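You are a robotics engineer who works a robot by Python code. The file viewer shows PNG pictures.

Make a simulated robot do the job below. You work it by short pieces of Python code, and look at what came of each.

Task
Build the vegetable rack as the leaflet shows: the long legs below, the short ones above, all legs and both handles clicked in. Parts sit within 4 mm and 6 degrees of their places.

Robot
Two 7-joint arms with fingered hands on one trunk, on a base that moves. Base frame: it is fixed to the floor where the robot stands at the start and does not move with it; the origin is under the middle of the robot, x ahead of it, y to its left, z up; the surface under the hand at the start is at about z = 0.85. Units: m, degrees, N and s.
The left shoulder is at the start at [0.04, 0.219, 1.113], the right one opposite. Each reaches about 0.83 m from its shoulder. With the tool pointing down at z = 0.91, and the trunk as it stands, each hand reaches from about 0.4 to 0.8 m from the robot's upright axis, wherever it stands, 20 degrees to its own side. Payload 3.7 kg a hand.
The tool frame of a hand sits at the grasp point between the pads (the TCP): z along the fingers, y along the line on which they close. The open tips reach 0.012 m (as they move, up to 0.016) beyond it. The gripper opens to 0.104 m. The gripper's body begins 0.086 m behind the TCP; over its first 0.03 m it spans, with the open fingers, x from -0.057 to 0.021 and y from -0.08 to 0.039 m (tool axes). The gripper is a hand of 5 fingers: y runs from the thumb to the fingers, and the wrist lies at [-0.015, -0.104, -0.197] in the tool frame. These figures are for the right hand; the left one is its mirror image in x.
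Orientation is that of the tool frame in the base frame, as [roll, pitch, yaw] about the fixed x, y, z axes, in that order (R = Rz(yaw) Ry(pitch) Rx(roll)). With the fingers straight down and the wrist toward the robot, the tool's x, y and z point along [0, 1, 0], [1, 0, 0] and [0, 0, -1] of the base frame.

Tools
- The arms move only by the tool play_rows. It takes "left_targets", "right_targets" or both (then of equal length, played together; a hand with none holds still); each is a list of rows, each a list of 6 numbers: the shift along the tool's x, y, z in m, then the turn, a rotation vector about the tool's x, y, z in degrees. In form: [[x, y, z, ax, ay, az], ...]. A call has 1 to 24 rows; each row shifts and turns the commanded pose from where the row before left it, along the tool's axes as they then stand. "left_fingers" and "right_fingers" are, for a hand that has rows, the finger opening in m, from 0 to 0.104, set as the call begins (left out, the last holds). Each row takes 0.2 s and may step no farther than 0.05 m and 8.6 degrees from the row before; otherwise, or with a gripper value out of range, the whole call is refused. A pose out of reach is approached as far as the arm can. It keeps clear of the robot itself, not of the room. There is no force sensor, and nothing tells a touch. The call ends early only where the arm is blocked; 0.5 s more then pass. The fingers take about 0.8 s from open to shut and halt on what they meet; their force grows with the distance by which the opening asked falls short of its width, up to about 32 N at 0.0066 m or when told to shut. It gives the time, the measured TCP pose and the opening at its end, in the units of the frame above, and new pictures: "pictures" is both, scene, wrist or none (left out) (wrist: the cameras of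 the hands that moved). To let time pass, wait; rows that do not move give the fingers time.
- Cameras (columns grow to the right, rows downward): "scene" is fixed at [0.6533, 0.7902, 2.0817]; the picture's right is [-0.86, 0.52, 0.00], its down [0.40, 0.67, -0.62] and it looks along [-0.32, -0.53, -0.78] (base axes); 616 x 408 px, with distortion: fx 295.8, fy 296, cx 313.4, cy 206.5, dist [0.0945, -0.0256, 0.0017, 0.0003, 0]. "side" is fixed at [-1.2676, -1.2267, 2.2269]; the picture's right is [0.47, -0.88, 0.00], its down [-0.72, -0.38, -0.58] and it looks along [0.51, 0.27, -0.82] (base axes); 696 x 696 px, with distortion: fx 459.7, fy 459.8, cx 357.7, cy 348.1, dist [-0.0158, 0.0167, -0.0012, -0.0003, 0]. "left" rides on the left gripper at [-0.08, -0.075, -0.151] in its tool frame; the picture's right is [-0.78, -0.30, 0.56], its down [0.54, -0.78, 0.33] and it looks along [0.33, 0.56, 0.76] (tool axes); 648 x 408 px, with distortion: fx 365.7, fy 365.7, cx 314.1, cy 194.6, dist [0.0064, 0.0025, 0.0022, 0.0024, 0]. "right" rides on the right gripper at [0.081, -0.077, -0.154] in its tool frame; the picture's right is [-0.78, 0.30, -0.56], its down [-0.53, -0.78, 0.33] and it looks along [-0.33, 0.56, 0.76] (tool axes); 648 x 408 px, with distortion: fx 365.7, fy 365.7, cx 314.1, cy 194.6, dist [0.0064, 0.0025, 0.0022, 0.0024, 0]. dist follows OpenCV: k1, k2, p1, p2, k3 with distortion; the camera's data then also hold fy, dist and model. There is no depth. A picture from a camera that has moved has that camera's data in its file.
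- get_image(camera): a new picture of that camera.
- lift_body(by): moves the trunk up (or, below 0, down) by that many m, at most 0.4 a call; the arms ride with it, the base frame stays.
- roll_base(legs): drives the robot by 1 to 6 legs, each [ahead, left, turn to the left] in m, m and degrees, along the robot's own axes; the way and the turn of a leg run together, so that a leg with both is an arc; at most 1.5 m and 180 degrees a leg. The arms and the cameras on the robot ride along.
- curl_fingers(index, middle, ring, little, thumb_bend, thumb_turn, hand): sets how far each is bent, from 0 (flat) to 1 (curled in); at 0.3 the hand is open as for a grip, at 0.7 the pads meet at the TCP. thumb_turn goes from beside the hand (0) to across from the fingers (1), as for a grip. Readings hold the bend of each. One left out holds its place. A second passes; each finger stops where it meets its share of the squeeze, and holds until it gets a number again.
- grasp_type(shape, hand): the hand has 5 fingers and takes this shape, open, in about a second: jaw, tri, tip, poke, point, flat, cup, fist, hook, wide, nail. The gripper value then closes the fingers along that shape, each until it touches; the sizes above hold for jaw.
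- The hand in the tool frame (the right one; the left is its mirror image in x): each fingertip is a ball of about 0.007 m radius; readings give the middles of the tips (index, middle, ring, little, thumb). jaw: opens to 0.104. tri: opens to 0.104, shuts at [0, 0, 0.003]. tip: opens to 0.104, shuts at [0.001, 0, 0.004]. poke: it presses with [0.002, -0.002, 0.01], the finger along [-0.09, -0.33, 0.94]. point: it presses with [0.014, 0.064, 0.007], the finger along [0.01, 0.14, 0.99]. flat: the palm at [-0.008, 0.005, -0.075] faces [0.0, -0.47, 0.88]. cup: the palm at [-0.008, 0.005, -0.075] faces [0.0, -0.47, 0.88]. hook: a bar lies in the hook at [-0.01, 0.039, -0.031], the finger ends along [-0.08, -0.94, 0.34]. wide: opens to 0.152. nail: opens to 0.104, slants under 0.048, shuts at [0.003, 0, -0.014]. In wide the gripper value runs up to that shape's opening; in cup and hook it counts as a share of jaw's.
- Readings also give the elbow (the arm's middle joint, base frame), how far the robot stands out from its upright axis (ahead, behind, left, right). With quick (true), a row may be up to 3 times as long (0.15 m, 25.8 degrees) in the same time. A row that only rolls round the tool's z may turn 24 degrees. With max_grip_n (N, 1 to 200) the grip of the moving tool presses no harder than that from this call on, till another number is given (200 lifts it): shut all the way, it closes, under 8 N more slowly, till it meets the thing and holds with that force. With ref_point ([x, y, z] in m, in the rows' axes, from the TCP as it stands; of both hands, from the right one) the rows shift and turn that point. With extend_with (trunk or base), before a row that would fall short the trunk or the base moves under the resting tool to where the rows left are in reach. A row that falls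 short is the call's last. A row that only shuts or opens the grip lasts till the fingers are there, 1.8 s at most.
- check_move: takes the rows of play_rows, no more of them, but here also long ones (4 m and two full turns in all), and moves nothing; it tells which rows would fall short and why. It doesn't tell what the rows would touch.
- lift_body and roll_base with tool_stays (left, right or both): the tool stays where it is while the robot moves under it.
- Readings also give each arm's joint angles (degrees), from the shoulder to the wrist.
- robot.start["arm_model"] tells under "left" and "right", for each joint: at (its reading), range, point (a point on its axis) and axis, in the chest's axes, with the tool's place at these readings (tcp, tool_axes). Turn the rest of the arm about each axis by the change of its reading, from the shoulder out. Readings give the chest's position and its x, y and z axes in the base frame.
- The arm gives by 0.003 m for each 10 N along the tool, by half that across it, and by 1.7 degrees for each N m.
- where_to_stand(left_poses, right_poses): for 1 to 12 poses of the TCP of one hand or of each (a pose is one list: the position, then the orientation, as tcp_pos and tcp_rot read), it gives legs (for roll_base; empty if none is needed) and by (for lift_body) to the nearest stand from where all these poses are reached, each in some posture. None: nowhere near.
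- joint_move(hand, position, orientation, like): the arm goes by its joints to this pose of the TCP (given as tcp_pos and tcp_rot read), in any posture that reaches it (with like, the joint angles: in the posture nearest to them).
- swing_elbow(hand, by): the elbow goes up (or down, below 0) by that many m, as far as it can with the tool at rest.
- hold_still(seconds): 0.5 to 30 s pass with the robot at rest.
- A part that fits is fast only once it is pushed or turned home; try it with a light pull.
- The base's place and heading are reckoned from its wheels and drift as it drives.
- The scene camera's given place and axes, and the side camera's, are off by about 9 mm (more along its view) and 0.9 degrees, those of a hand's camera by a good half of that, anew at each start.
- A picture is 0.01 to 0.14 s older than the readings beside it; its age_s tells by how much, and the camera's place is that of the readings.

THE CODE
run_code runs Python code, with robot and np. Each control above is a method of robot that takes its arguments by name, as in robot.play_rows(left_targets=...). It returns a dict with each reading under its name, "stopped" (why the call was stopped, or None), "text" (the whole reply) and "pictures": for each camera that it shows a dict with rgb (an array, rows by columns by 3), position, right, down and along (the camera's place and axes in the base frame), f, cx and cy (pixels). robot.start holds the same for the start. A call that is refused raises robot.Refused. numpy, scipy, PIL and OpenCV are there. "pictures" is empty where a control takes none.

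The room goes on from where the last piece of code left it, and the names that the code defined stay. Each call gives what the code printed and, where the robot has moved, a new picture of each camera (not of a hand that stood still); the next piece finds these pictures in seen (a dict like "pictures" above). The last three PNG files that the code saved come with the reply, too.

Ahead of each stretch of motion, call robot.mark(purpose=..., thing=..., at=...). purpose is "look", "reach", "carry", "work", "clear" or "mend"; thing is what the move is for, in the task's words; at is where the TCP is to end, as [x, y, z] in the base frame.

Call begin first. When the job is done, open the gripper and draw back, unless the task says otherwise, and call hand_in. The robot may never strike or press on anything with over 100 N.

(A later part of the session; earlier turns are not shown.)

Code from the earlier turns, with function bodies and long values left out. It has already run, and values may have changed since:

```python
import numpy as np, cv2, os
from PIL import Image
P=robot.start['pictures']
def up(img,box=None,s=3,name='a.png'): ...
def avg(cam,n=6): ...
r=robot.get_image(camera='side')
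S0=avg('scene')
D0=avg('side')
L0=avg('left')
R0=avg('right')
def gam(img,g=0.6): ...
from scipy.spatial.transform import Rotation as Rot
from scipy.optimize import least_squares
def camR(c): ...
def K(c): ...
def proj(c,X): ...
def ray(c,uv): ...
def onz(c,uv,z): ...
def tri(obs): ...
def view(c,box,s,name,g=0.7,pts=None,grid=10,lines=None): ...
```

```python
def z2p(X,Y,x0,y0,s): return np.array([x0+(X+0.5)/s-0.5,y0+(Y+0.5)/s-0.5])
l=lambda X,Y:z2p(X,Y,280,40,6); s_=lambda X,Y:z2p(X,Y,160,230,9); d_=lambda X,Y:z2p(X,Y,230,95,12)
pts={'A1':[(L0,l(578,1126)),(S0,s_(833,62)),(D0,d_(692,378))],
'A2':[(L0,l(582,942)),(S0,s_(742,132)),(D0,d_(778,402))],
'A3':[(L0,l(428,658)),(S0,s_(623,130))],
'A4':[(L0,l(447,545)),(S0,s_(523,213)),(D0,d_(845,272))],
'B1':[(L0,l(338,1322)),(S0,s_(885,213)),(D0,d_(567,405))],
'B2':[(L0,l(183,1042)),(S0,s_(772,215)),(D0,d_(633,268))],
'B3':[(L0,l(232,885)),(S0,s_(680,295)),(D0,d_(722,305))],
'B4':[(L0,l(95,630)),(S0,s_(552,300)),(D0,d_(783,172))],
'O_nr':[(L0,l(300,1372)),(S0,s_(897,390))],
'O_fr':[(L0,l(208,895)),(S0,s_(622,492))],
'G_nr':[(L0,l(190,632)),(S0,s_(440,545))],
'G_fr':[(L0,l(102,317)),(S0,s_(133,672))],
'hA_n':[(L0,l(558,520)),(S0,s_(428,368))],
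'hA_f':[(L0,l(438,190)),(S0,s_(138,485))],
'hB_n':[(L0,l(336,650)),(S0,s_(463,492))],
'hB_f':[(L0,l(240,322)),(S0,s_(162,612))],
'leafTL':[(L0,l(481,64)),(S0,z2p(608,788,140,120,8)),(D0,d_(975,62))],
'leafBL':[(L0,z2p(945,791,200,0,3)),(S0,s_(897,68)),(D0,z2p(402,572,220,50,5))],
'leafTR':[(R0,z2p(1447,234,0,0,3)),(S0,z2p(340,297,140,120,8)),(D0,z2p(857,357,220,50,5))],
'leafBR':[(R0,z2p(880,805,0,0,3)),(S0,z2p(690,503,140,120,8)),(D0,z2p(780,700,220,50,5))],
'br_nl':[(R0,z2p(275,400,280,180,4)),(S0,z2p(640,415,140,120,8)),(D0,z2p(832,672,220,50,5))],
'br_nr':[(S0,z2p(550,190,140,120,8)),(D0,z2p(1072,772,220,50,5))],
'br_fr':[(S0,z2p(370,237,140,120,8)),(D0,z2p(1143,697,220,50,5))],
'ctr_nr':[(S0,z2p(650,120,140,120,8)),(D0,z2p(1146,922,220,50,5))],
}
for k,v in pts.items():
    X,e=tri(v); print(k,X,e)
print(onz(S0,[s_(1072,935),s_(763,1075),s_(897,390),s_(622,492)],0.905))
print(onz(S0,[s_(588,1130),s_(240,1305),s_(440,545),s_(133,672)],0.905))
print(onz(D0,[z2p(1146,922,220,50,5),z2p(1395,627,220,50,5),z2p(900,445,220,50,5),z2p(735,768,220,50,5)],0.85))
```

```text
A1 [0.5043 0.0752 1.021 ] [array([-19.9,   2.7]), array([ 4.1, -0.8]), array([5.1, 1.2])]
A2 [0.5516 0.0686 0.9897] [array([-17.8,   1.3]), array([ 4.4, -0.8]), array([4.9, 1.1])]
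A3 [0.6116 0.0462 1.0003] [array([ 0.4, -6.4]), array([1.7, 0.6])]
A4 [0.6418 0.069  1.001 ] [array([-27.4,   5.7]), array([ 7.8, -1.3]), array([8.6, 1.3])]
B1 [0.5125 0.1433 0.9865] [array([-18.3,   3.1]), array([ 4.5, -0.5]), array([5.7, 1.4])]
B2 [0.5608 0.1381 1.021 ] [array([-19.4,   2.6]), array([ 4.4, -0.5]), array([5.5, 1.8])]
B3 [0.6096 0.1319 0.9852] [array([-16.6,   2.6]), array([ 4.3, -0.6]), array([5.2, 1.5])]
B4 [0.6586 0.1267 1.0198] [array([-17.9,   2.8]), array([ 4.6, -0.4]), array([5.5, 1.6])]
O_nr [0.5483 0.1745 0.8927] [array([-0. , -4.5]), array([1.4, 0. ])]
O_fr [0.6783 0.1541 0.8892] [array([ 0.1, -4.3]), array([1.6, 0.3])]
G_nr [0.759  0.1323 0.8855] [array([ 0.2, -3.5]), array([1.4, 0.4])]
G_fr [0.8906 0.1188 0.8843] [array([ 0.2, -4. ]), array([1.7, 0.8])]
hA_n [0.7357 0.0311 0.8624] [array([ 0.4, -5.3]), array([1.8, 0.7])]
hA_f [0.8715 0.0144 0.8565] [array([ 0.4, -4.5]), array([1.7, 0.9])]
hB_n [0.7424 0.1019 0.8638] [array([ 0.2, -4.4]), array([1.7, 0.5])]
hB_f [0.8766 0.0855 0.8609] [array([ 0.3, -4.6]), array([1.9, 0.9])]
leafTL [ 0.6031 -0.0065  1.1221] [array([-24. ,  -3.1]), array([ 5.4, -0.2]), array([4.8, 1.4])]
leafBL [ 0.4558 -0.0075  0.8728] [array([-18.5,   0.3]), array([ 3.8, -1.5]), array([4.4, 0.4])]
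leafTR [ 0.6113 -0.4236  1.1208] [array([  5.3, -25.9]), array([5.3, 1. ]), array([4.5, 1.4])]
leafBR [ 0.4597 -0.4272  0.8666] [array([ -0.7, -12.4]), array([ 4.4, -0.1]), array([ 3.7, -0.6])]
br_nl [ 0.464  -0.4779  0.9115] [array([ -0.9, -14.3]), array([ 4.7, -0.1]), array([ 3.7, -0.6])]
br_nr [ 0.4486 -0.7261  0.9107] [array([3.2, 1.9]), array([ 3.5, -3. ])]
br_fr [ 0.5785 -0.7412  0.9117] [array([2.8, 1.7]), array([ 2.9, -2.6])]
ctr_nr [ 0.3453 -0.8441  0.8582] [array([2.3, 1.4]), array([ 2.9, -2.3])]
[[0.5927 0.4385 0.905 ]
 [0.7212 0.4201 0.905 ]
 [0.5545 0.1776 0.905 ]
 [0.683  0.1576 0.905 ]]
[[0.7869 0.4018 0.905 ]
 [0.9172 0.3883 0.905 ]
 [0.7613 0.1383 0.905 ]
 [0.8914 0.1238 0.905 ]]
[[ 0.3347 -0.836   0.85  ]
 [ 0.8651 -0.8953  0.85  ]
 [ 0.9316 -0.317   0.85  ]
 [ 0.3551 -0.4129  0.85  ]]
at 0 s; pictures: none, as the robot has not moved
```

```python
def Rm(rpy): return Rot.from_euler('xyz',rpy,degrees=True).as_matrix()
def rpy(R): return Rot.from_matrix(R).as_euler('xyz',degrees=True)
def pert(c,d):
    q=dict(c); R=camR(c); q['position']=c['position']+R@d[:3]
    R2=R@Rot.from_rotvec(d[3:6]).as_matrix(); q['right'],q['down'],q['along']=R2.T; return q
st=robot.start
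tipsW={}
for h in('left','right'):
    R=Rm(st[h+'_tcp_rot']); tipsW[h]=np.array(st[h+'_tcp_pos'])+np.array(st[h+'_fingertips'])@R.T
pts['A4']=pts['A4'][:2]
cams0={'S':S0,'D':D0,'L':L0,'R':R0}
def cname(c): return [k for k,v in cams0.items() if v is c][0]
names=list(pts)
X0=np.array([tri(pts[k])[0] for k in names])
def res(x):
    cs={k:pert(v,x[6*i:6*i+6]) for i,(k,v) in enumerate(cams0.items())}
    X=x[24:].reshape(-1,3); r=[]
    for k,Xk in zip(names,X):
        for c,uv in pts[k]: r+=list((proj(cs[cname(c)],Xk)[0]-uv)/0.6)
    for i,k in enumerate(cams0):
        sp,sr=(0.006,np.radians(0.6)) if k in 'SD' else (0.003,np.radians(0.35))
        r+=list(x[6*i:6*i+3]/sp)+list(x[6*i+3:6*i+6]/sr)
    Z=dict(zip(names,X[:,2]))
    for g in (['A1','A3','B2','B4'],['A2','A4','B1','B3'],['O_nr','O_fr','G_nr','G_fr'],['hA_n','hA_f','hB_n','hB_f'],['br_nl','br_nr','br_fr'],['leafTL','leafTR'],['leafBL','leafBR']):
        r+=[(Z[a]-Z[g[0]])/0.001 for a in g[1:]]
    r.append((Z['ctr_nr']-0.85)/0.005)
    return np.array(r)
sol=least_squares(res,np.r_[np.zeros(24),X0.ravel()],loss='soft_l1')
x=sol.x
for i,k in enumerate(cams0): print(k,x[6*i:6*i+3]*1000,np.degrees(x[6*i+3:6*i+6]))
C1={k:pert(v,x[6*i:6*i+6]) for i,(k,v) in enumerate(cams0.items())}
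dS,dD=x[0:6].copy(),x[6:12].copy()
W0=dict(zip(names,x[24:].reshape(-1,3)))
for k in names: print(k,W0[k],[np.round(proj(C1[cname(c)],W0[k])[0]-uv,1) for c,uv in pts[k]])
view(C1['S'],(215,120,285,230),10,'s.png',pts=proj(C1['S'],np.r_[tipsW['left'],tipsW['right']]))
view(C1['L'],(240,120,420,400),5,'l.png',pts=proj(C1['L'],tipsW['left']))
view(C1['R'],(230,130,430,408),5,'r.png',pts=proj(C1['R'],tipsW['right']))
print(robot.check_move(right_targets=[[0,0.05,0,0,0,0]]))
```

```text
S [-3.0849  3.0427  6.7748] [-0.0443  0.7353  0.2127]
D [ 1.475   1.6416 -0.4722] [-0.5186  0.7546  0.3202]
L [-1.1267  0.6288 -2.7149] [ 0.0782 -0.2429 -0.245 ]
R [ 0.4593 -1.5438 -0.4375] [ 0.1444  0.0704 -0.057 ]
A1 [0.5064 0.064  1.0019] [array([-0.,  0.]), array([-0.2, -0.5]), array([-0.2, -0.1])]
A2 [0.5561 0.0581 0.9669] [array([ 0.1, -0. ]), array([-0.2,  0.3]), array([-0.2,  0.2])]
A3 [0.6052 0.0518 1.0022] [array([0.1, 0.1]), array([-0.2,  0.4])]
A4 [0.6563 0.0461 0.9668] [array([-0. , -0.1]), array([0.5, 0.2])]
B1 [0.5148 0.133  0.9668] [array([-0.1, -0. ]), array([ 0.2, -0.1]), array([0.2, 0.1])]
B2 [0.5639 0.1271 1.0019] [array([-0.1,  0. ]), array([-0.1, -0.1]), array([0.1, 0.3])]
B3 [0.6141 0.1207 0.9667] [array([0. , 0.2]), array([-0.5, -0.2]), array([-0. , -0.4])]
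B4 [0.6641 0.1143 1.0019] [array([0. , 0.3]), array([-0.6, -0.1]), array([ 0.4, -0.4])]
O_nr [0.5434 0.1797 0.893 ] [array([0.1, 0.1]), array([-0.3,  0.2])]
O_fr [0.6712 0.1588 0.8931] [array([0.1, 0.1]), array([-0.2,  0.1])]
G_nr [0.7498 0.1362 0.8929] [array([-0.1,  0.2]), array([-0.5, -0.4])]
G_fr [0.878  0.1237 0.8929] [array([-0.1, -0.1]), array([ 0.2, -0. ])]
hA_n [0.7259 0.0375 0.8687] [array([ 0.1, -0.1]), array([0.1, 0.2])]
hA_f [0.8563 0.0212 0.8683] [array([-0.3, -0.2]), array([ 0.3, -0.4])]
hB_n [0.7339 0.1072 0.8689] [array([0.1, 0.1]), array([-0.1,  0.3])]
hB_f [0.8642 0.0914 0.8688] [array([ 0.1, -0.2]), array([0.4, 0.3])]
leafTL [ 0.6064 -0.0185  1.1042] [array([ 0. , -0.2]), array([0.6, 0.3]), array([-0.4, -0.2])]
leafBL [ 0.4558 -0.0221  0.842 ] [array([-0.1, -0.1]), array([-0.1, -0.6]), array([-0.2,  1.6])]
leafTR [ 0.6119 -0.4417  1.1045] [array([ 0. , -0.1]), array([0.3, 0.4]), array([0.5, 0.4])]
leafBR [ 0.4603 -0.4455  0.842 ] [array([0.1, 0.1]), array([0. , 0.3]), array([-0.3, -0.1])]
br_nl [ 0.4634 -0.4997  0.8891] [array([-0.1, -0. ]), array([ 0.1, -0.4]), array([ 0.3, -0.1])]
br_nr [ 0.4333 -0.7549  0.8891] [array([0.5, 0.2]), array([ 0.3, -0.2])]
br_fr [ 0.5648 -0.7723  0.8891] [array([0., 0.]), array([ 0., -0.])]
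ctr_nr [ 0.3271 -0.8723  0.8421] [array([-0.4, -0.9]), array([-0.3,  0. ])]
{'stopped': None, 'text': 'every row is in reach\nright fingertips at the last pose, as now bent (base frame): [[0.462, -0.334, 1.089], [0.463, -0.351, 1.088], [0.463, -0.368, 1.092], [0.461, -0.383, 1.111], [0.345, -0.34, 1.09]]', 'every row is in reach': '', 'right fingertips at the last pose, as now bent (base frame)': [[0.462, -0.334, 1.089], [0.463, -0.351, 1.088], [0.463, -0.368, 1.092], [0.461, -0.383, 1.111], [0.345, -0.34, 1.09]], 'pictures': {}}
at 0 s; pictures: scene, side, s.png, l.png, r.png
```

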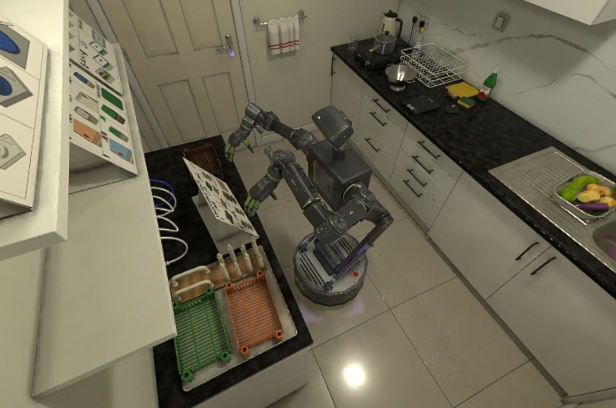

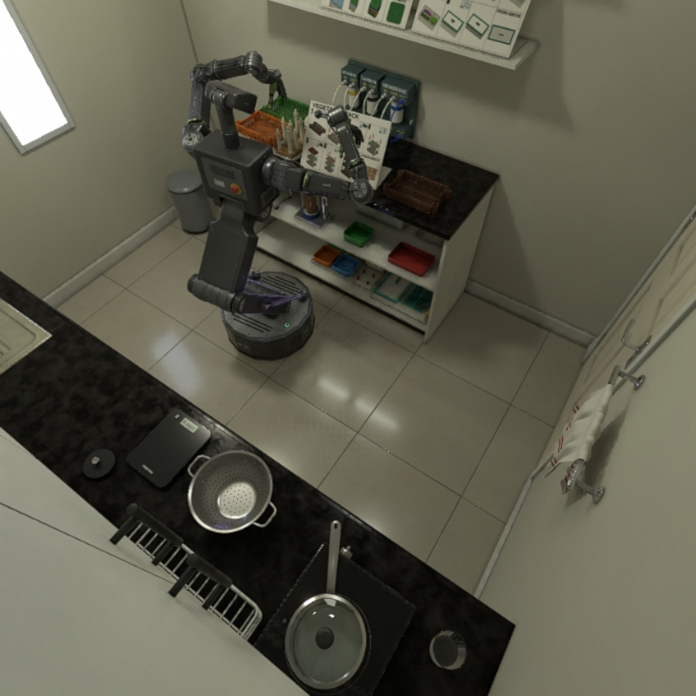

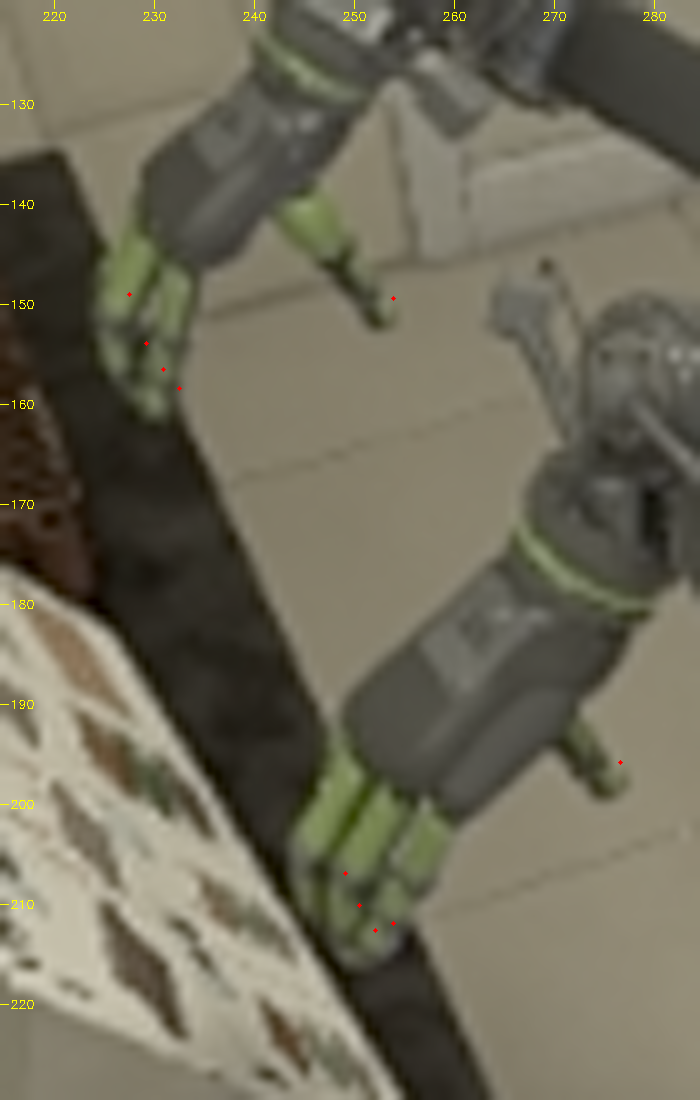

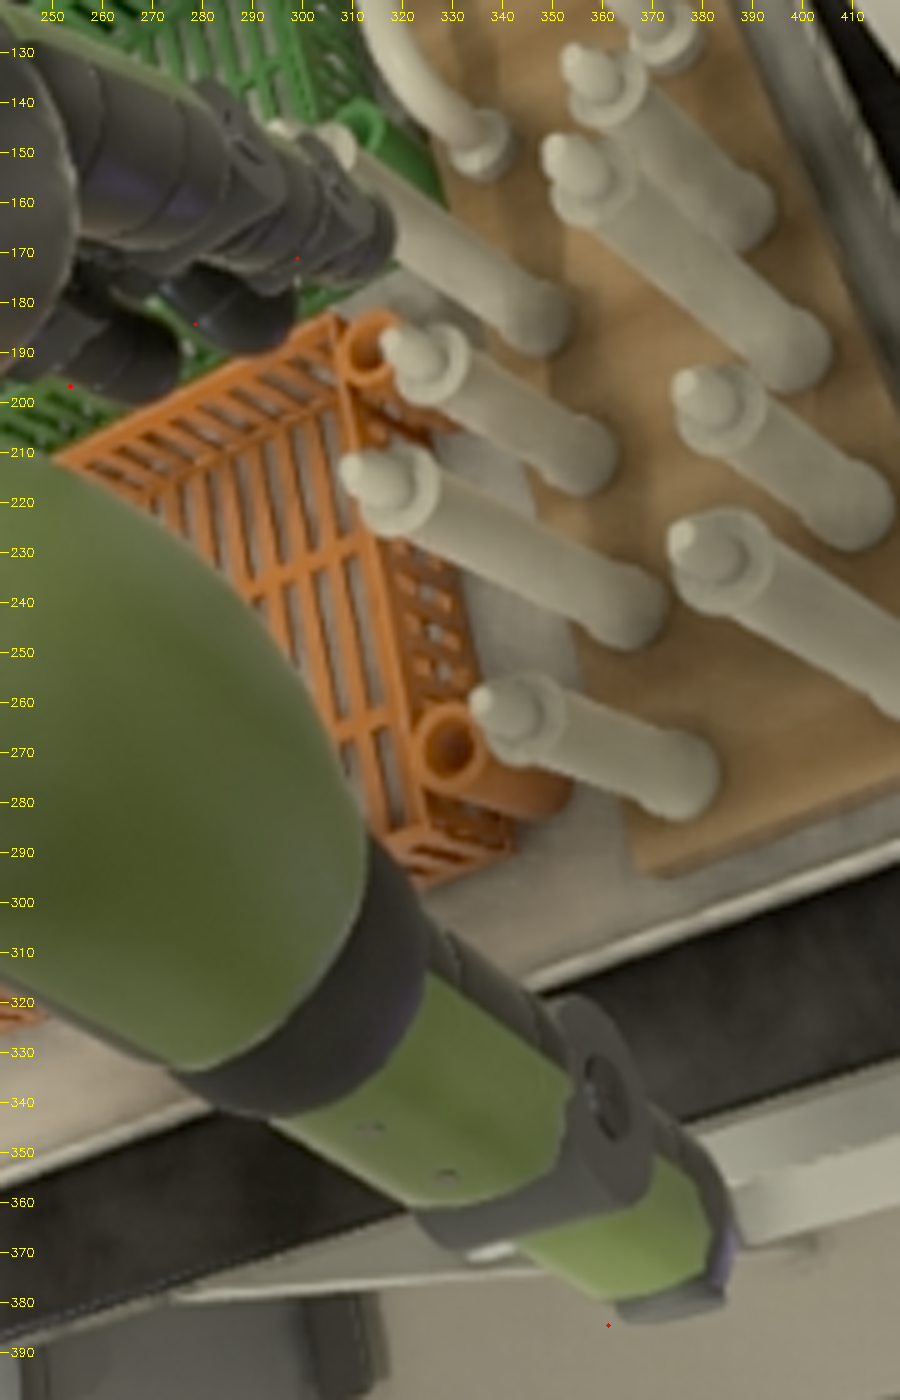

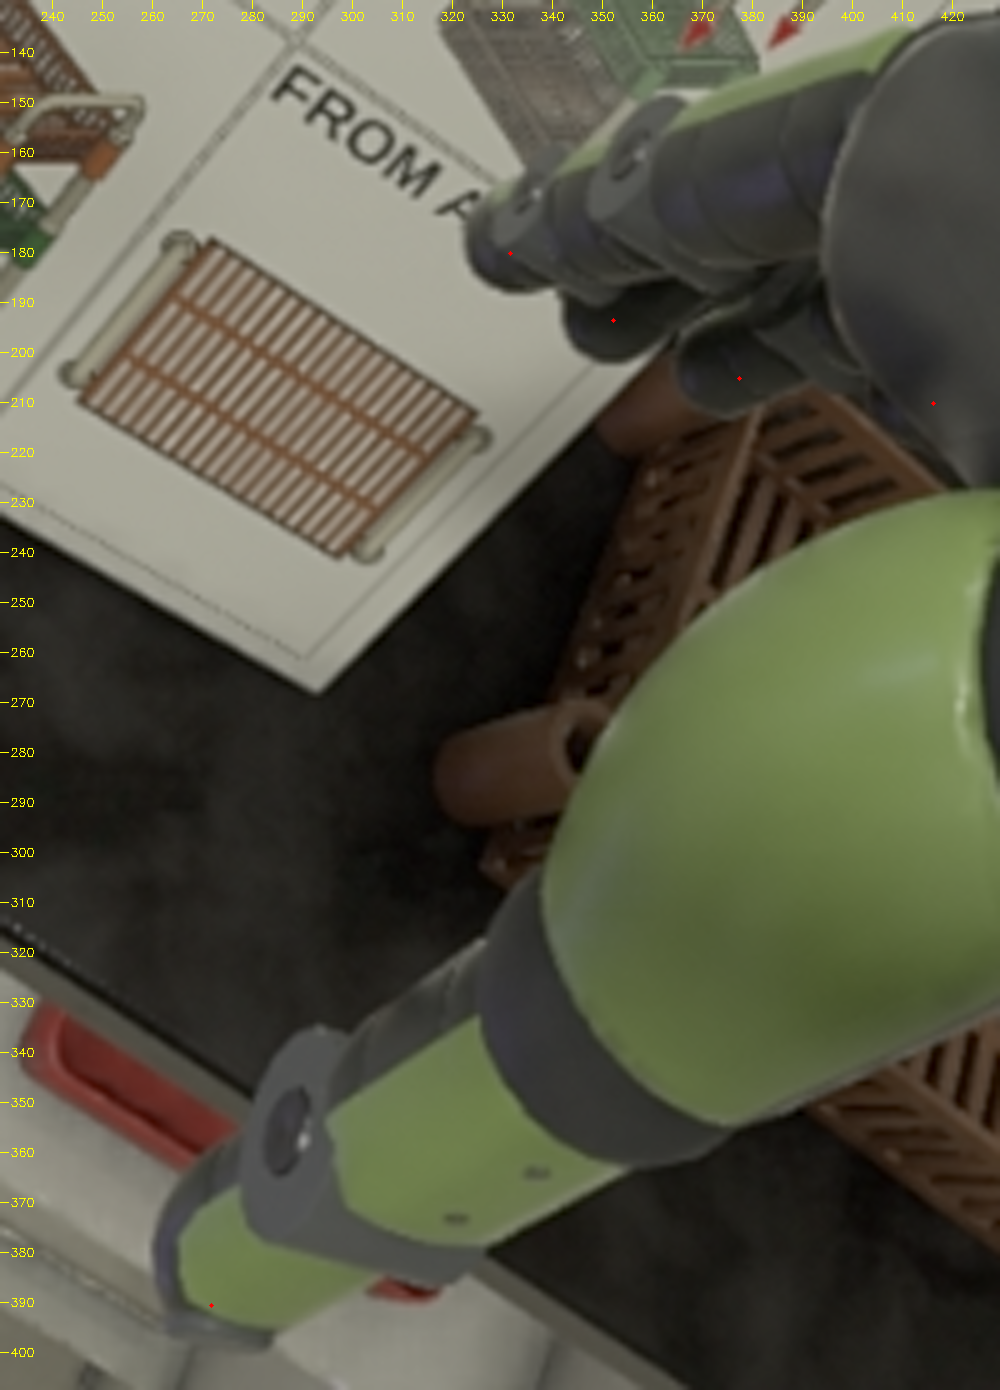

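```python
known=[('L',tipsW['left'][0],z2p(352,237,240,120,5),2.),('L',tipsW['left'][1],z2p(252,308,240,120,5),2.),('L',tipsW['left'][2],z2p(133,358,240,120,5),2.),('L',tipsW['left'][4],z2p(668,1262,240,120,5),4.),
('R',tipsW['right'][0],z2p(510,248,230,130,5),2.),('R',tipsW['right'][1],z2p(610,315,230,130,5),2.),('R',tipsW['right'][2],z2p(727,367,230,130,5),2.),('R',tipsW['right'][4],z2p(218,1275,230,130,5),4.),
('S',tipsW['right'][4],z2p(380,315,215,120,10),0.5),('S',tipsW['left'][4],z2p(608,783,215,120,10),0.5),
('D',tipsW['left'][4],d_(470,140),0.7),('D',tipsW['right'][4],z2p(607,525,220,50,5),0.8)]
def res2(x):
    r=list(res(x))
    cs={k:pert(v,x[6*i:6*i+6]) for i,(k,v) in enumerate(cams0.items())}
    for c,X,uv,s in known: r+=list((proj(cs[c],X)[0]-uv)/s)
    return np.array(r)
sol=least_squares(res2,x,loss='soft_l1'); x=sol.x
for i,k in enumerate(cams0): print(k,x[6*i:6*i+3]*1000,np.degrees(x[6*i+3:6*i+6]))
C1={k:pert(v,x[6*i:6*i+6]) for i,(k,v) in enumerate(cams0.items())}
dS,dD,dL,dR=[x[6*i:6*i+6].copy() for i in range(4)]
W0=dict(zip(names,x[24:].reshape(-1,3)))
for k in names: print(k,W0[k],[np.round(proj(C1[cname(c)],W0[k])[0]-uv,1) for c,uv in pts[k]])
print([np.round(proj(C1[c],X)[0]-uv,1) for c,X,uv,s in known])
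zc=W0['ctr_nr'][2]
print('counter front edge',onz(C1['S'],[z2p(915,1110,130,120,5),z2p(455,75,130,120,5),z2p(640,480,130,120,5)],zc))
print('counter back',onz(C1['D'],[z2p(1395,627,220,50,5),z2p(900,445,220,50,5)],zc))
view(C1['S'],(260,180,400,330),7,'s.png')
view(C1['D'],(200,230,340,380),7,'d.png')
view(C1['D'],(250,0,560,120),4,'d2.png',grid=20)
```

```text
S [-2.6234  0.6438  2.4721] [0.1046 0.9622 0.1165]
D [1.119  3.2219 0.7951] [-0.3624  0.5991  0.3369]
L [-7.7784  3.0568 -9.1251] [-0.0466 -0.1147 -0.2467]
R [ 0.3083 -1.0326 -5.2989] [0.0929 0.1439 0.0136]
A1 [0.5013 0.0676 1.0105] [array([-0.,  0.]), array([-0.3, -0.4]), array([-0.3, -0.3])]
A2 [0.5505 0.0616 0.9757] [array([0.1, 0. ]), array([-0.2,  0.4]), array([-0.3,  0. ])]
A3 [0.5994 0.0554 1.0109] [array([0.1, 0.1]), array([-0.2,  0.4])]
A4 [0.6501 0.0497 0.9757] [array([ 0. , -0.1]), array([0.5, 0.2])]
B1 [0.5093 0.1362 0.9756] [array([-0., -0.]), array([ 0.2, -0.1]), array([ 0.2, -0. ])]
B2 [0.5583 0.1304 1.0105] [array([-0.,  0.]), array([-0.1, -0.1]), array([0.1, 0.2])]
B3 [0.608  0.124  0.9756] [array([0. , 0.1]), array([-0.5, -0.2]), array([-0.1, -0.4])]
B4 [0.6578 0.1176 1.0105] [array([0. , 0.3]), array([-0.6, -0.1]), array([ 0.4, -0.4])]
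O_nr [0.5378 0.1827 0.9018] [array([0.1, 0.1]), array([-0.4,  0.3])]
O_fr [0.6648 0.1618 0.9019] [array([0.1, 0.1]), array([-0.2,  0.1])]
G_nr [0.7429 0.1394 0.9016] [array([-0.1,  0.2]), array([-0.5, -0.4])]
G_fr [0.8703 0.127  0.9016] [array([-0.1, -0.2]), array([ 0.3, -0.1])]
hA_n [0.7192 0.0412 0.8776] [array([ 0.1, -0. ]), array([0.1, 0.3])]
hA_f [0.8487 0.025  0.8772] [array([-0.3, -0.2]), array([ 0.3, -0.4])]
hB_n [0.727  0.1104 0.8778] [array([0.1, 0.1]), array([-0.1,  0.3])]
hB_f [0.8565 0.0948 0.8776] [array([ 0. , -0.2]), array([0.4, 0.3])]
leafTL [ 0.6032 -0.0143  1.1103] [array([ 0.1, -0.1]), array([0.3, 0.9]), array([-0.3, -0.2])]
leafBL [ 0.4505 -0.0183  0.8514] [array([-0.1, -0. ]), array([-0.3, -0.5]), array([-0.3,  1.4])]
leafTR [ 0.6038 -0.4383  1.1103] [array([ 0.1, -0.2]), array([0.9, 0.5]), array([0.4, 0.8])]
leafBR [ 0.4543 -0.4418  0.8513] [array([0. , 0.1]), array([-0.2,  0.3]), array([-0.2, -0.4])]
br_nl [ 0.4575 -0.4956  0.8973] [array([-0.1,  0. ]), array([-0. , -0.3]), array([ 0.4, -0.2])]
br_nr [ 0.4259 -0.7505  0.8973] [array([0.5, 0.3]), array([ 0.3, -0.2])]
br_fr [ 0.5572 -0.7675  0.8972] [array([0.1, 0. ]), array([ 0. , -0.1])]
ctr_nr [ 0.3213 -0.8671  0.8484] [array([-0.5, -0.4]), array([-0.3,  0.1])]
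[array([-0.6,  0.2]), array([-0.8, -1.2]), array([-1.4,  1.1]), array([ 0.4, -1.5]), array([-0.7,  0.2]), array([-0.4, -0.2]), array([0.9, 0.7]), array([-0.1, -1.4]), array([ 0.2, -0.4]), array([ 0.1, -0.7]), array([0.6, 0.9]), array([-0.8,  0.5])]
counter front edge [[ 0.4762  0.5216  0.8484]
 [ 0.3214 -0.8622  0.8484]
 [ 0.4008 -0.1411  0.8484]]
counter back [[ 0.8472 -0.9329  0.8484]
 [ 0.9123 -0.3625  0.8484]]
at 0 s; pictures: s.png, d.png, d2.png
```

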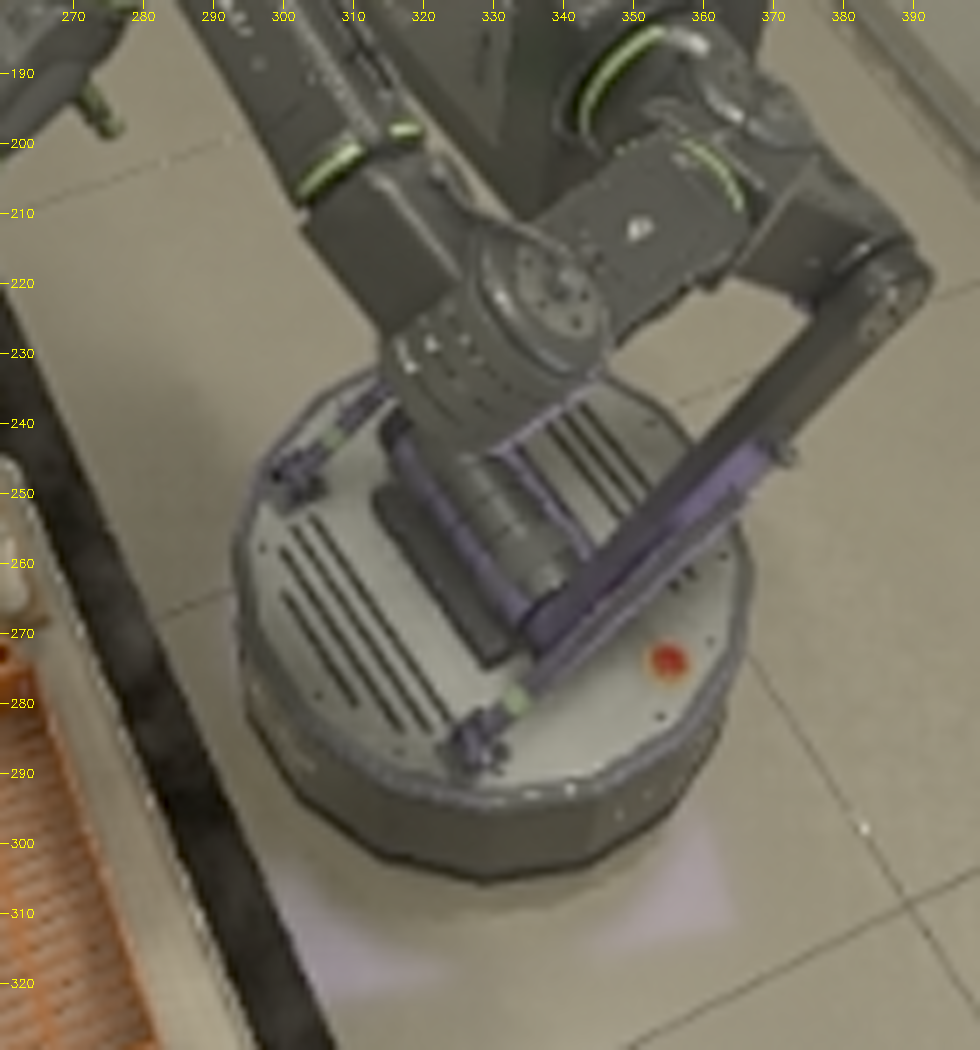

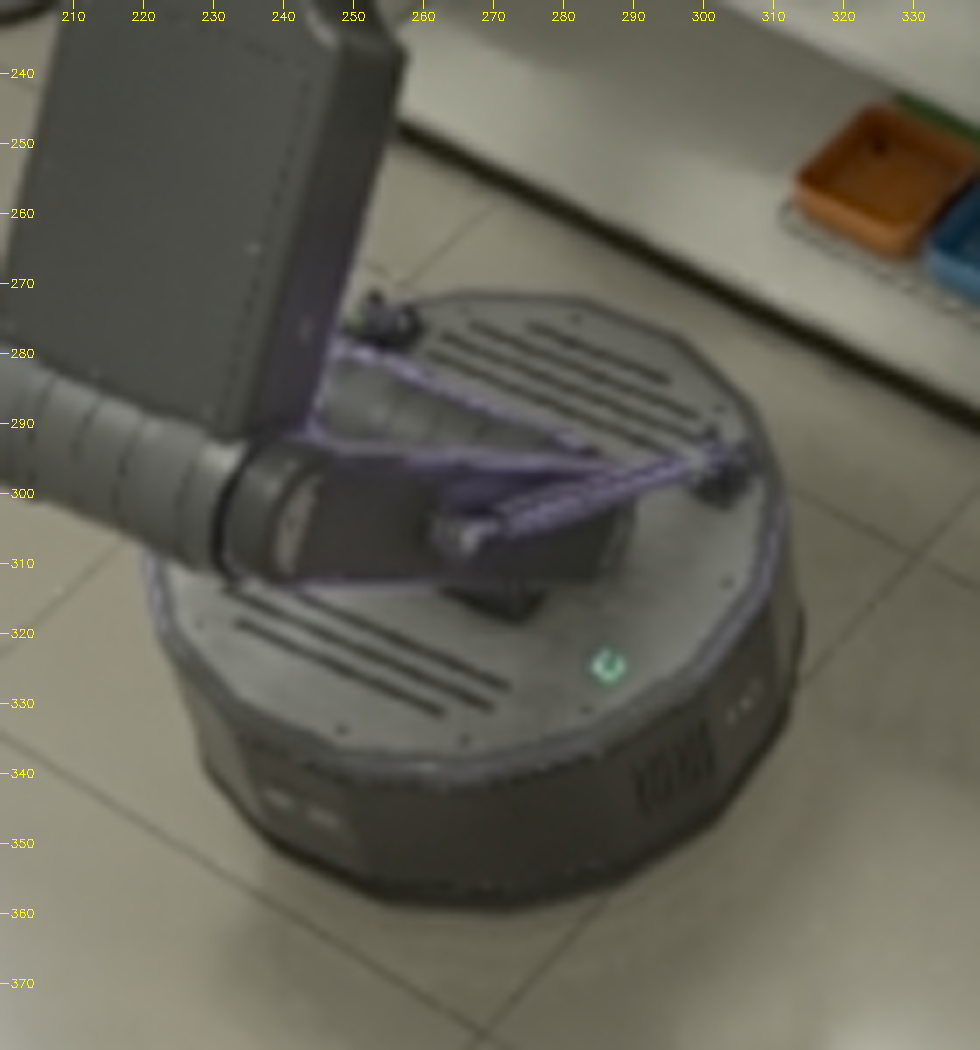

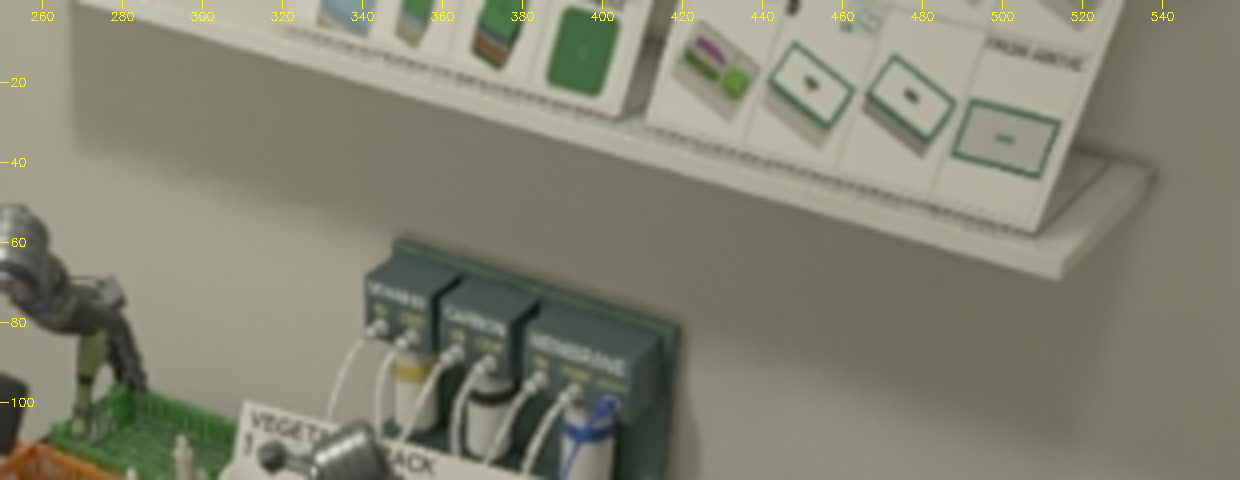

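```python
th=np.radians(-6.4); nC=np.array([np.cos(th),np.sin(th),0]); tC=np.array([-np.sin(th),np.cos(th),0])
def onplane(c,uv,n,d):
    r=ray(c,uv); t=(d-c['position']@n)/(r@n); return c['position']+r*t[:,None]
toC=lambda p:np.array([np.array(p)@nC,np.array(p)@tC,np.array(p)[...,2]]).T
fromC=lambda a,b,z:a*nC+b*tC+np.array([0,0,z])
w=onplane(C1['D'],[z2p(1157,172,250,0,4)],nC,0.945)[0]; print('shelf wall corner',w,toC(w))
f=onz(C1['D'],[z2p(1060,260,250,0,4),z2p(130,0,250,0,4)],w[2]); print(f,toC(f))
f=onz(C1['S'],[s_(135,930)],w[2]); print(f,toC(f))
print('filter',toC(onplane(C1['D'],[z2p(680,328,250,0,4),z2p(400,240,250,0,4)],nC,0.94)))
print('base',onz(C1['S'],[z2p(232,570,260,180,7),z2p(755,590,260,180,7),z2p(500,812,260,180,7)],0.24))
print('lower shelf edge',toC(onz(C1['D'],[z2p(400,125,200,230,7),z2p(980,410,200,230,7)],0.05)))
for k in W0: print(k,toC(W0[k]))
AM=robot.start['arm_model']
def fk(h,q,full=False):
    m=AM[h]; R=np.eye(3); t=np.zeros(3); P=[];A=[]
    for i in range(7):
        a=np.array(m['axis'][i]); a=a/np.linalg.norm(a); p=np.array(m['point'][i])
        P.append(R@p+t); A.append(R@a)
        Ri=Rot.from_rotvec(a*np.radians(q[i]-m['at'][i])).as_matrix()
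        t=t+R@(p-Ri@p); R=R@Ri
    Rt=np.array(m['tool_axes']).T
    out=(R@np.array(m['tcp'])+t,R@Rt)
    return out+(np.array(P),np.array(A)) if full else out
print(fk('right',[0,0,0,0,0,0,0],True))
print(fk('left',[0,0,0,0,0,0,0],True))
```

```text
shelf wall corner [ 0.8455 -0.94    1.4393] [ 0.945  -0.8399  1.4393]
[[ 0.6204 -0.9084  1.4393]
 [ 0.7375  0.1809  1.4393]] [[ 0.7178 -0.8335  1.4393]
 [ 0.7127  0.262   1.4393]]
[[0.7873 0.487  1.4393]] [[0.7281 0.5717 1.4393]]
filter [[ 0.94   -0.3439  1.1659]
 [ 0.94    0.0582  1.1656]]
base [[ 0.2357 -0.1172  0.24  ]
 [-0.1921  0.1687  0.24  ]
 [ 0.1467  0.2232  0.24  ]]
lower shelf edge [[ 0.457   0.5069  0.05  ]
 [ 0.4678 -0.1742  0.05  ]]
A1 [0.4906 0.1231 1.0105]
A2 [0.5402 0.1226 0.9757]
A3 [0.5895 0.1219 1.0109]
A4 [0.6405 0.1219 0.9757]
B1 [0.491  0.1921 0.9756]
B2 [0.5403 0.1918 1.0105]
B3 [0.5904 0.191  0.9756]
B4 [0.6406 0.1902 1.0105]
O_nr [0.514  0.2415 0.9018]
O_fr [0.6426 0.2349 0.9019]
G_nr [0.7227 0.2213 0.9016]
G_fr [0.8507 0.2232 0.9016]
hA_n [0.7101 0.1211 0.8776]
hA_f [0.8406 0.1194 0.8772]
hB_n [0.7102 0.1908 0.8778]
hB_f [0.8406 0.1897 0.8776]
leafTL [0.601  0.053  1.1103]
leafBL [0.4498 0.032  0.8514]
leafTR [ 0.6489 -0.3683  1.1103]
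leafBR [ 0.5007 -0.3884  0.8513]
br_nl [ 0.5099 -0.4415  0.8973]
br_nr [ 0.5069 -0.6983  0.8973]
br_fr [ 0.6392 -0.7006  0.8972]
ctr_nr [ 0.416  -0.8259  0.8484]
(array([ 0.0045, -0.2039, -0.8296]), array([[-0.0001,  0.7993, -0.601 ],
       [ 1.    , -0.0008, -0.0012],
       [-0.0015, -0.601 , -0.7993]]), array([[ 0.0388, -0.1491,  0.0008],
       [ 0.0388, -0.2176,  0.0009],
       [ 0.0389, -0.2178, -0.0942],
       [ 0.0591, -0.2181, -0.3163],
       [ 0.0392, -0.2182, -0.41  ],
       [ 0.0394, -0.2185, -0.6092],
       [ 0.0396, -0.2186, -0.6642]]), array([[ 0.    , -1.    ,  0.0014],
       [-1.    ,  0.    , -0.0011],
       [ 0.001 , -0.0014, -1.    ],
       [ 0.0001, -1.    ,  0.0014],
       [ 0.001 , -0.0014, -1.    ],
       [ 0.0001, -1.    ,  0.0015],
       [ 0.001 , -0.0015, -1.    ]]))
(array([ 0.0044,  0.2044, -0.8301]), array([[ 0.    ,  0.7993, -0.601 ],
       [ 1.    , -0.001 , -0.0012],
       [-0.0016, -0.601 , -0.7993]]), array([[ 0.0388,  0.1521,  0.0004],
       [ 0.0388,  0.2207,  0.0003],
       [ 0.039 ,  0.2205, -0.0948],
       [ 0.0592,  0.2202, -0.3168],
       [ 0.0392,  0.22  , -0.4106],
       [ 0.0394,  0.2196, -0.6097],
       [ 0.0395,  0.2196, -0.6647]]), array([[ 0.    , -1.    ,  0.0014],
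       [ 1.    , -0.    ,  0.0011],
       [-0.0011,  0.0015,  1.    ],
       [ 0.    , -1.    ,  0.0015],
       [-0.0009,  0.0015,  1.    ],
       [ 0.    , -1.    ,  0.0016],
       [-0.001 ,  0.0016,  1.    ]]))
at 0 s; pictures: none, as the robot has not moved
```

```python
def rx(a): c,s=np.cos(a),np.sin(a); return np.array([[1,0,0],[0,c,-s],[0,s,c]])
def ry(a): c,s=np.cos(a),np.sin(a); return np.array([[c,0,s],[0,1,0],[-s,0,c]])
def rz(a): c,s=np.cos(a),np.sin(a); return np.array([[c,-s,0],[s,c,0],[0,0,1]])
RT0=np.array([[0,0.7993,-0.601],[1,0,0],[0,-0.601,-0.7993]])
LIM=np.array(AM['right']['range'])
E0=np.array([0.0203,0,-0.3172]); F0=np.array([-0.0198,0,-0.293])
def ik_all(h,p,R,psis=np.arange(-180,180,5)):
    # p,R in chest frame; returns list of (psi,q,elbow,margin). left is mirrored onto right
    M=np.diag([1,-1,1.])
    if h=='left': p=M@p; R=M@R@np.diag([-1,1,1.])
    S=np.array([0.0388,-0.219,0.0]); Wr=p+R@np.array([-0.015,-0.104,-0.197])-S; d=np.linalg.norm(Wr)
    qs=np.radians(np.linspace(7.5,150,300)); ds=np.array([np.hypot(E0[0]+F0[0]*np.cos(a)-F0[2]*np.sin(a),E0[2]+F0[0]*np.sin(a)+F0[2]*np.cos(a)) for a in qs]) if 'DS' not in globals() else DS
    globals()['DS']=ds
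    if d>ds[0] or d<ds[-1]: return []
    q4=np.interp(-d,-ds,qs); w0=E0+ry(-q4)@F0; u0=w0/np.linalg.norm(w0); e0=E0-(E0@u0)*u0; e0/=np.linalg.norm(e0)
    B0=np.c_[u0,e0,np.cross(u0,e0)]
    u=Wr/d; dn=np.array([0,0,-1.]); dn=dn-(dn@u)*u; dn/=np.linalg.norm(dn); sd=np.cross(dn,u)
    out=[]
    for psi in psis:
        e=np.cos(np.radians(psi))*dn+np.sin(np.radians(psi))*sd
        Rs=np.c_[u,e,np.cross(u,e)]@B0.T
        # Rs=Ry(-q1)Rx(-q2)Rz(-q3)
        b=np.arcsin(np.clip(-Rs[1,2],-1,1)); a=np.arctan2(Rs[0,2],Rs[2,2]); c=np.arctan2(Rs[1,0],Rs[1,1])
        Rw=(Rs@ry(-q4)).T@R@RT0.T
        be=np.arccos(np.clip(Rw[2,2],-1,1)); al=np.arctan2(Rw[1,2],Rw[0,2]); ga=np.arctan2(Rw[2,1],-Rw[2,0])
        for (a_,b_,c_) in ((a,b,c),(a+np.pi,np.pi-b,c+np.pi)):
          for (al_,be_,ga_) in ((al,be,ga),(al+np.pi,-be,ga+np.pi)):
            q=np.degrees([-a_,-b_,-c_,q4,-al_,-be_,-ga_]); q=(q+180)%360-180
            mg=np.min(np.minimum(q-LIM[:,0],LIM[:,1]-q))
            el=S+Rs@E0
            if h=='left': el=M@el
            if mg>0: out.append((psi,q,el,mg))
    return out
# check against start
for h in('left','right'):
    cR=np.array(st['chest axes']).T; p=cR.T@(np.array(st[h+'_tcp_pos'])-st['chest position']); R=cR.T@Rm(st[h+'_tcp_rot'])
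    s=ik_all(h,p,R); q0=np.array(st[h+'_joint angles'])
    b=min(s,key=lambda a:np.abs(a[1]-q0).sum()); print(h,b,q0)
def Rdown(az):  # tool down, tool y pointing at azimuth az (deg)
    return rz(np.radians(az))@np.array([[0,1,0],[1,0,0],[0,0,-1.]])
def reach(h,stand,zc,p,R,psis=np.arange(-180,180,10)):
    Rb=rz(np.radians(stand[2])); 
    return ik_all(h,Rb.T@(np.array(p)-np.array([stand[0],stand[1],zc])),Rb.T@R,psis)
def summ(s):
    if not s: return 'none'
    b=max(s,key=lambda a:a[3]); return 'psi%d m%.0f q%s'%(b[0],b[3],np.round(b[1]).astype(int))
TG={'A1':(0.49,0.122,0.975),'B4':(0.64,0.191,0.975),'A4':(0.64,0.122,0.94),'nl':(0.51,-0.44,1.0),'fr':(0.64,-0.70,1.0),'nr':(0.51,-0.7,1.0),'fr2':(0.64,-0.70,1.17),'nl2':(0.51,-0.44,1.17),'over':(0.58,-0.2,1.28)}
for h,stand in(('right',(0.11,-0.06,20)),('right',(0.11,-0.10,30)),('left',(0.11,-0.45,-25))):
  for zc in (1.12,1.2):
    print(h,stand,zc)
    sh=np.array(stand[:2])+(rz(np.radians(stand[2]))@np.array([0.04,-0.219 if h=='right' else 0.219,0]))[:2]
    for k,p in TG.items():
        az=np.degrees(np.arctan2(p[1]-sh[1],p[0]-sh[0]))
        print('  ',k,round(az),[summ(reach(h,stand,zc,p,Rdown(az+d))) for d in(-30,0,30)])
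```

```text
B4 47 ['psi90 m27 q[ 95   4 -87  72  58 -83  73]', 'psi90 m34 q[ 95  11 -87  75  70 -66  42]', 'psi90 m35 q[ 95  12 -88  66  95 -58  -3]']
   A4 42 ['psi110 m37 q[ 105   14 -107   88   68  -73   89]', 'psi90 m46 q[ 92  23 -89  91  64 -66  51]', 'psi90 m49 q[ 92  26 -89  83  87 -55   7]']
   nl -33 ['psi-160 m7 q[160  -6 128 137 148  -5  70]', 'psi-160 m5 q[ 160   -2  116  139  -77  -21 -100]', 'psi-160 m11 q[ 159    5  106  133  -93  -44 -117]']
   fr -47 ['psi-90 m51 q[ 98  28  81  70 -93 -60  -3]', 'psi-110 m55 q[112  32  90  73 -85 -57 -46]', 'psi-120 m47 q[120  41  92  64 -84 -68 -75]']
   nr -57 ['psi-90 m49 q[ 98  26  79  95 -88 -61 -17]', 'psi-110 m47 q[115  30  83  97 -79 -60 -60]', 'psi-120 m43 q[126  38  82  90 -80 -72 -90]']
   fr2 -47 ['psi-100 m43 q[ 123   32   70   49 -115  -72    8]', 'psi-110 m41 q[ 129   34   72   52 -102  -72  -28]', 'psi80 m34 q[ 10 111   7  39  99 -81 -13]']
   nl2 -33 ['psi-70 m15 q[ 102   -8   45  118 -103  -94  -35]', 'psi90 m18 q[ 50 129 -16 119  99 -92  61]', 'psi70 m23 q[ 67 120 -25 114 104 -92  28]']
   over 8 ['psi110 m9 q[ -15  138   59   94  -76  106 -105]', 'psi100 m16 q[-11 131  55  95 111 -92  46]', 'psi80 m22 q[-24 123  72  91 115 -93  18]']
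right (0.11, -0.06, 20) 1.2
   A1 54 ['psi110 m30 q[ 104   11 -108  114   59  -78  106]', 'psi70 m28 q[ 70  21 -74 116  46 -83  54]', 'psi60 m34 q[ 62  22 -62 110  61 -76  12]']
   B4 47 ['psi90 m27 q[ 87   4 -92  73  52 -78  77]', 'psi90 m34 q[ 87  11 -91  76  63 -59  45]', 'psi90 m35 q[ 87  12 -91  67  90 -51  -3]']
   A4 42 ['psi100 m37 q[  91   14 -103   87   53  -75   90]', 'psi90 m46 q[ 84  23 -93  89  55 -60  54]', 'psi90 m48 q[ 84  25 -92  82  81 -48   7]']
   nl -33 ['psi-180 m5 q[161  18 139 139  56 -27 160]', 'psi-170 m3 q[ 158   16  124  141  -23  -26 -156]', 'psi-170 m9 q[ 160   21  115  135  -69  -36 -147]']
   fr -47 ['psi-100 m51 q[ 96  28  96  72 -95 -47  -4]', 'psi-90 m52 q[ 90  33  90  75 -64 -63 -47]', 'psi-110 m46 q[104  43  98  66 111  69 100]']
   nr -57 ['psi-110 m48 q[106  27  97  96 -90 -39 -21]', 'psi-130 m45 q[124  35  99  99 -75 -40 -75]', 'psi-120 m47 q[117  42  94  92 -71 -68 -98]']
   fr2 -47 ['psi-100 m52 q[ 113   29   78   62 -109  -63    2]', 'psi-110 m49 q[121  32  80  65 -95 -64 -38]', 'psi80 m42 q[ 43 105 -27  55  94 -73  -7]']
   nl2 -33 ['psi-60 m15 q[ 85  -5  46 129 -90 -98 -37]', 'psi-90 m14 q[106  -9  61 130 -87 -91 -72]', 'psi-110 m19 q[ 121   -3   71  125  -91  -95 -103]']
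   over 8 ['psi110 m15 q[ -17  131   55  110  101 -100   85]', 'psi100 m24 q[-11 123  50 111 105 -85  55]', 'psi90 m30 q[-12 117  50 106 116 -78  20]']
right (0.11, -0.1, 30) 1.12
   A1 59 ['psi110 m30 q[ 112   18 -102  114   70  -81  100]', 'psi80 m28 q[ 86  27 -76 116  61 -83  58]', 'psi70 m34 q[ 78  29 -65 110  75 -76  18]']
   B4 50 ['psi100 m34 q[101  11 -97  75  66 -78  77]', 'psi90 m42 q[ 95  19 -88  78  70 -66  43]', 'psi90 m43 q[ 95  20 -89  69  94 -58  -1]']
   A4 45 ['psi110 m38 q[ 106   21 -109   91   67  -74   91]', 'psi90 m48 q[ 92  31 -89  94  63 -67  53]', 'psi90 m57 q[ 92  34 -90  86  86 -55   9]']
   nl -34 ['none', 'none', 'psi-160 m4 q[ 161    5   94  140  -93  -45 -121]']
   fr -48 ['psi-100 m56 q[106  33  83  82 -98 -53  -9]', 'psi-110 m55 q[115  37  84  84 -82 -58 -53]', 'psi-120 m44 q[126  45  83  76 -82 -70 -82]']
   nr -59 ['psi-120 m41 q[ 125   30   83  103 -106  -37  -18]', 'psi-120 m39 q[128  35  78 105 -82 -53 -67]', 'psi-120 m38 q[132  44  72  98 -79 -73 -95]']
   fr2 -48 ['psi-100 m44 q[ 125   34   63   63 -114  -71    1]', 'psi-100 m38 q[127  38  58  66 -92 -77 -36]', 'psi70 m29 q[ 54 116 -28  56  89 -86  -4]']
   nl2 -34 ['psi-70 m21 q[ 102   -2   39  123 -108  -94  -38]', 'psi-90 m17 q[114  -1  45 124  79  98 110]', 'psi-120 m20 q[ 133   -3   58  120 -107  -95  -95]']
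   over 12 ['psi110 m7 q[  -6  135   50   98  106 -108   78]', 'psi100 m17 q[  2 130  43 100 113 -93  49]', 'psi80 m22 q[ -7 120  56  95 118 -93  20]']
right (0.11, -0.1, 30) 1.2
   A1 59 ['psi100 m29 q[  96   18 -101  115   54  -85  102]', 'psi70 m27 q[ 69  26 -72 117  46 -84  54]', 'psi60 m34 q[ 60  27 -59 110  61 -76  12]']
   B4 50 ['psi90 m35 q[ 87  12 -91  76  52 -78  78]', 'psi90 m42 q[ 87  19 -91  78  62 -60  47]', 'psi90 m43 q[ 87  20 -91  70  89 -51  -1]']
   A4 45 ['psi100 m39 q[  91   22 -103   90   53  -76   92]', 'psi90 m52 q[ 83  31 -92  92  54 -61  56]', 'psi90 m56 q[ 83  33 -91  85  79 -48   9]']
   nl -34 ['none', 'none', 'psi-170 m1 q[ 165   23  101  143  -65  -38 -154]']
   fr -48 ['psi-90 m56 q[ 90  33  90  83 -83 -53 -11]', 'psi-100 m54 q[ 98  39  93  86 -67 -59 -57]', 'psi-120 m50 q[117  49  94  78 -74 -65 -89]']
   nr -59 ['psi-130 m39 q[127  36  95 105 -96 -23 -27]', 'psi-130 m37 q[130  41  89 107 -70 -41 -81]', 'psi-120 m44 q[ 124   49   84  100  -69  -70 -103]']
   fr2 -48 ['psi-100 m53 q[ 115   33   72   74 -107  -62   -4]', 'psi-110 m46 q[124  35  72  77 -93 -65 -44]', 'psi-120 m35 q[135  42  72  69 -90 -76 -73]']
   nl2 -34 ['psi-80 m9 q[  99  -10   53  135 -102  -80  -39]', 'psi-120 m7 q[ 130  -14   71  137 -101  -64  -73]', 'psi-150 m12 q[ 155   -8   83  132 -110  -61  -99]']
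   over 12 ['psi110 m13 q[  -6  129   45  114  104 -102   88]', 'psi100 m24 q[  5 123  35 115 108 -86  56]', 'psi90 m30 q[  9 117  30 111 118 -78  21]']
left (0.11, -0.45, -25) 1.12
   A1 57 ['psi-120 m36 q[ 126   36   81  108  -75  -74 -102]', 'psi-130 m30 q[132  26  87 114 -78 -45 -78]', 'psi-140 m31 q[ 138   22   96  113 -116  -18  -17]']
   B4 49 ['psi-120 m48 q[121  48  90  66 -82 -67 -78]', 'psi-110 m58 q[111  39  89  75 -82 -55 -49]', 'psi-90 m57 q[ 96  35  83  72 -91 -58  -4]']
   A4 44 ['psi-120 m48 q[116  38  96  83 105  67  89]', 'psi-110 m51 q[107  28  95  91 -73 -55 -61]', 'psi-70 m46 q[ 77  24  79  89 -71 -69 -10]']
   nl -32 ['psi50 m7 q[  50   50  -21  137   76 -101   28]', 'psi60 m1 q[  63   49  -38  143   65 -111   64]', 'psi90 m3 q[ 102   49  -82  141   73 -109  109]']
   fr -47 ['psi90 m43 q[ 97  20 -88  72  95 -60   0]', 'psi90 m41 q[ 97  18 -87  80  71 -69  44]', 'psi100 m34 q[103  11 -95  78  67 -81  77]']
   nr -58 ['psi90 m45 q[ 98  22 -86  96  90 -60  14]', 'psi100 m41 q[105  18 -93 102  74 -66  57]', 'psi110 m33 q[ 112   10 -100  100   73  -79   91]']
   fr2 -47 ['psi100 m34 q[118  11 -93  51 117 -72 -10]', 'psi100 m34 q[119  11 -90  61  94 -76  31]', 'psi110 m27 q[123   4 -97  58  88 -86  61]']
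   nl2 -32 ['psi80 m26 q[128  61 -81 118 111 -83  27]', 'psi90 m22 q[135  55 -86 122 102 -93  62]', 'psi110 m15 q[ 147   45 -100  121  -77  100  -87]']
   over 11 ['psi80 m22 q[ 20 122  23  93 117 -93  19]', 'psi90 m15 q[  16  126   27   97  -74  100 -130]', 'psi110 m8 q[  10  136   25   96  105 -107   77]']
left (0.11, -0.45, -25) 1.2
   A1 57 ['psi-130 m35 q[ 128   42   93  109  -68  -63 -114]', 'psi-140 m29 q[135  35  99 115 -59 -36 -99]', 'psi-140 m31 q[131  30 106 113 -75 -13 -53]']
   B4 49 ['psi-110 m48 q[102  50  99  67 -67 -67 -83]', 'psi-90 m53 q[ 87  39  94  75 -61 -61 -49]', 'psi-80 m57 q[ 80  34  89  73 -78 -57  -3]']
   A4 44 ['psi-110 m42 q[ 99  40 105  82 -60 -69 -94]', 'psi-90 m49 q[ 83  28  98  90 -53 -62 -58]', 'psi-90 m45 q[ 84  22  98  88 -76 -49 -15]']
   nl -32 ['psi30 m4 q[  24   30   -6  140   55 -110    9]', 'none', 'psi80 m0 q[  76   48  -76  144   51 -114  107]']
   fr -47 ['psi90 m44 q[ 90  21 -90  74  89 -53   1]', 'psi90 m42 q[ 90  19 -90  82  63 -63  48]', 'psi100 m34 q[ 96  11 -99  80  60 -76  83]']
   nr -58 ['psi90 m45 q[ 90  22 -90  97  81 -54  15]', 'psi80 m40 q[ 82  18 -81 104  54 -75  54]', 'psi100 m32 q[  97   10  -98  102 -122   83  -86]']
   fr2 -47 ['psi90 m40 q[106  17 -85  64 102 -68  -3]', 'psi100 m39 q[112  16 -93  73  87 -69  39]', 'psi110 m31 q[ 117    8 -100   70   82  -80   71]']
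   nl2 -32 ['psi60 m15 q[ 81  57 -39 129  93 -96  33]', 'psi80 m10 q[107  58 -67 134  88 -97  68]', 'psi110 m11 q[ 140   47 -104  133   95  -94  102]']
   over 11 ['psi80 m29 q[ 35 115   5 108 111 -86  24]', 'psi90 m21 q[ 25 119  14 113 101 -94  58]', 'psi110 m14 q[  14  130   17  112  102 -101   87]']
at 0 s; pictures: none, as the robot has not moved
```

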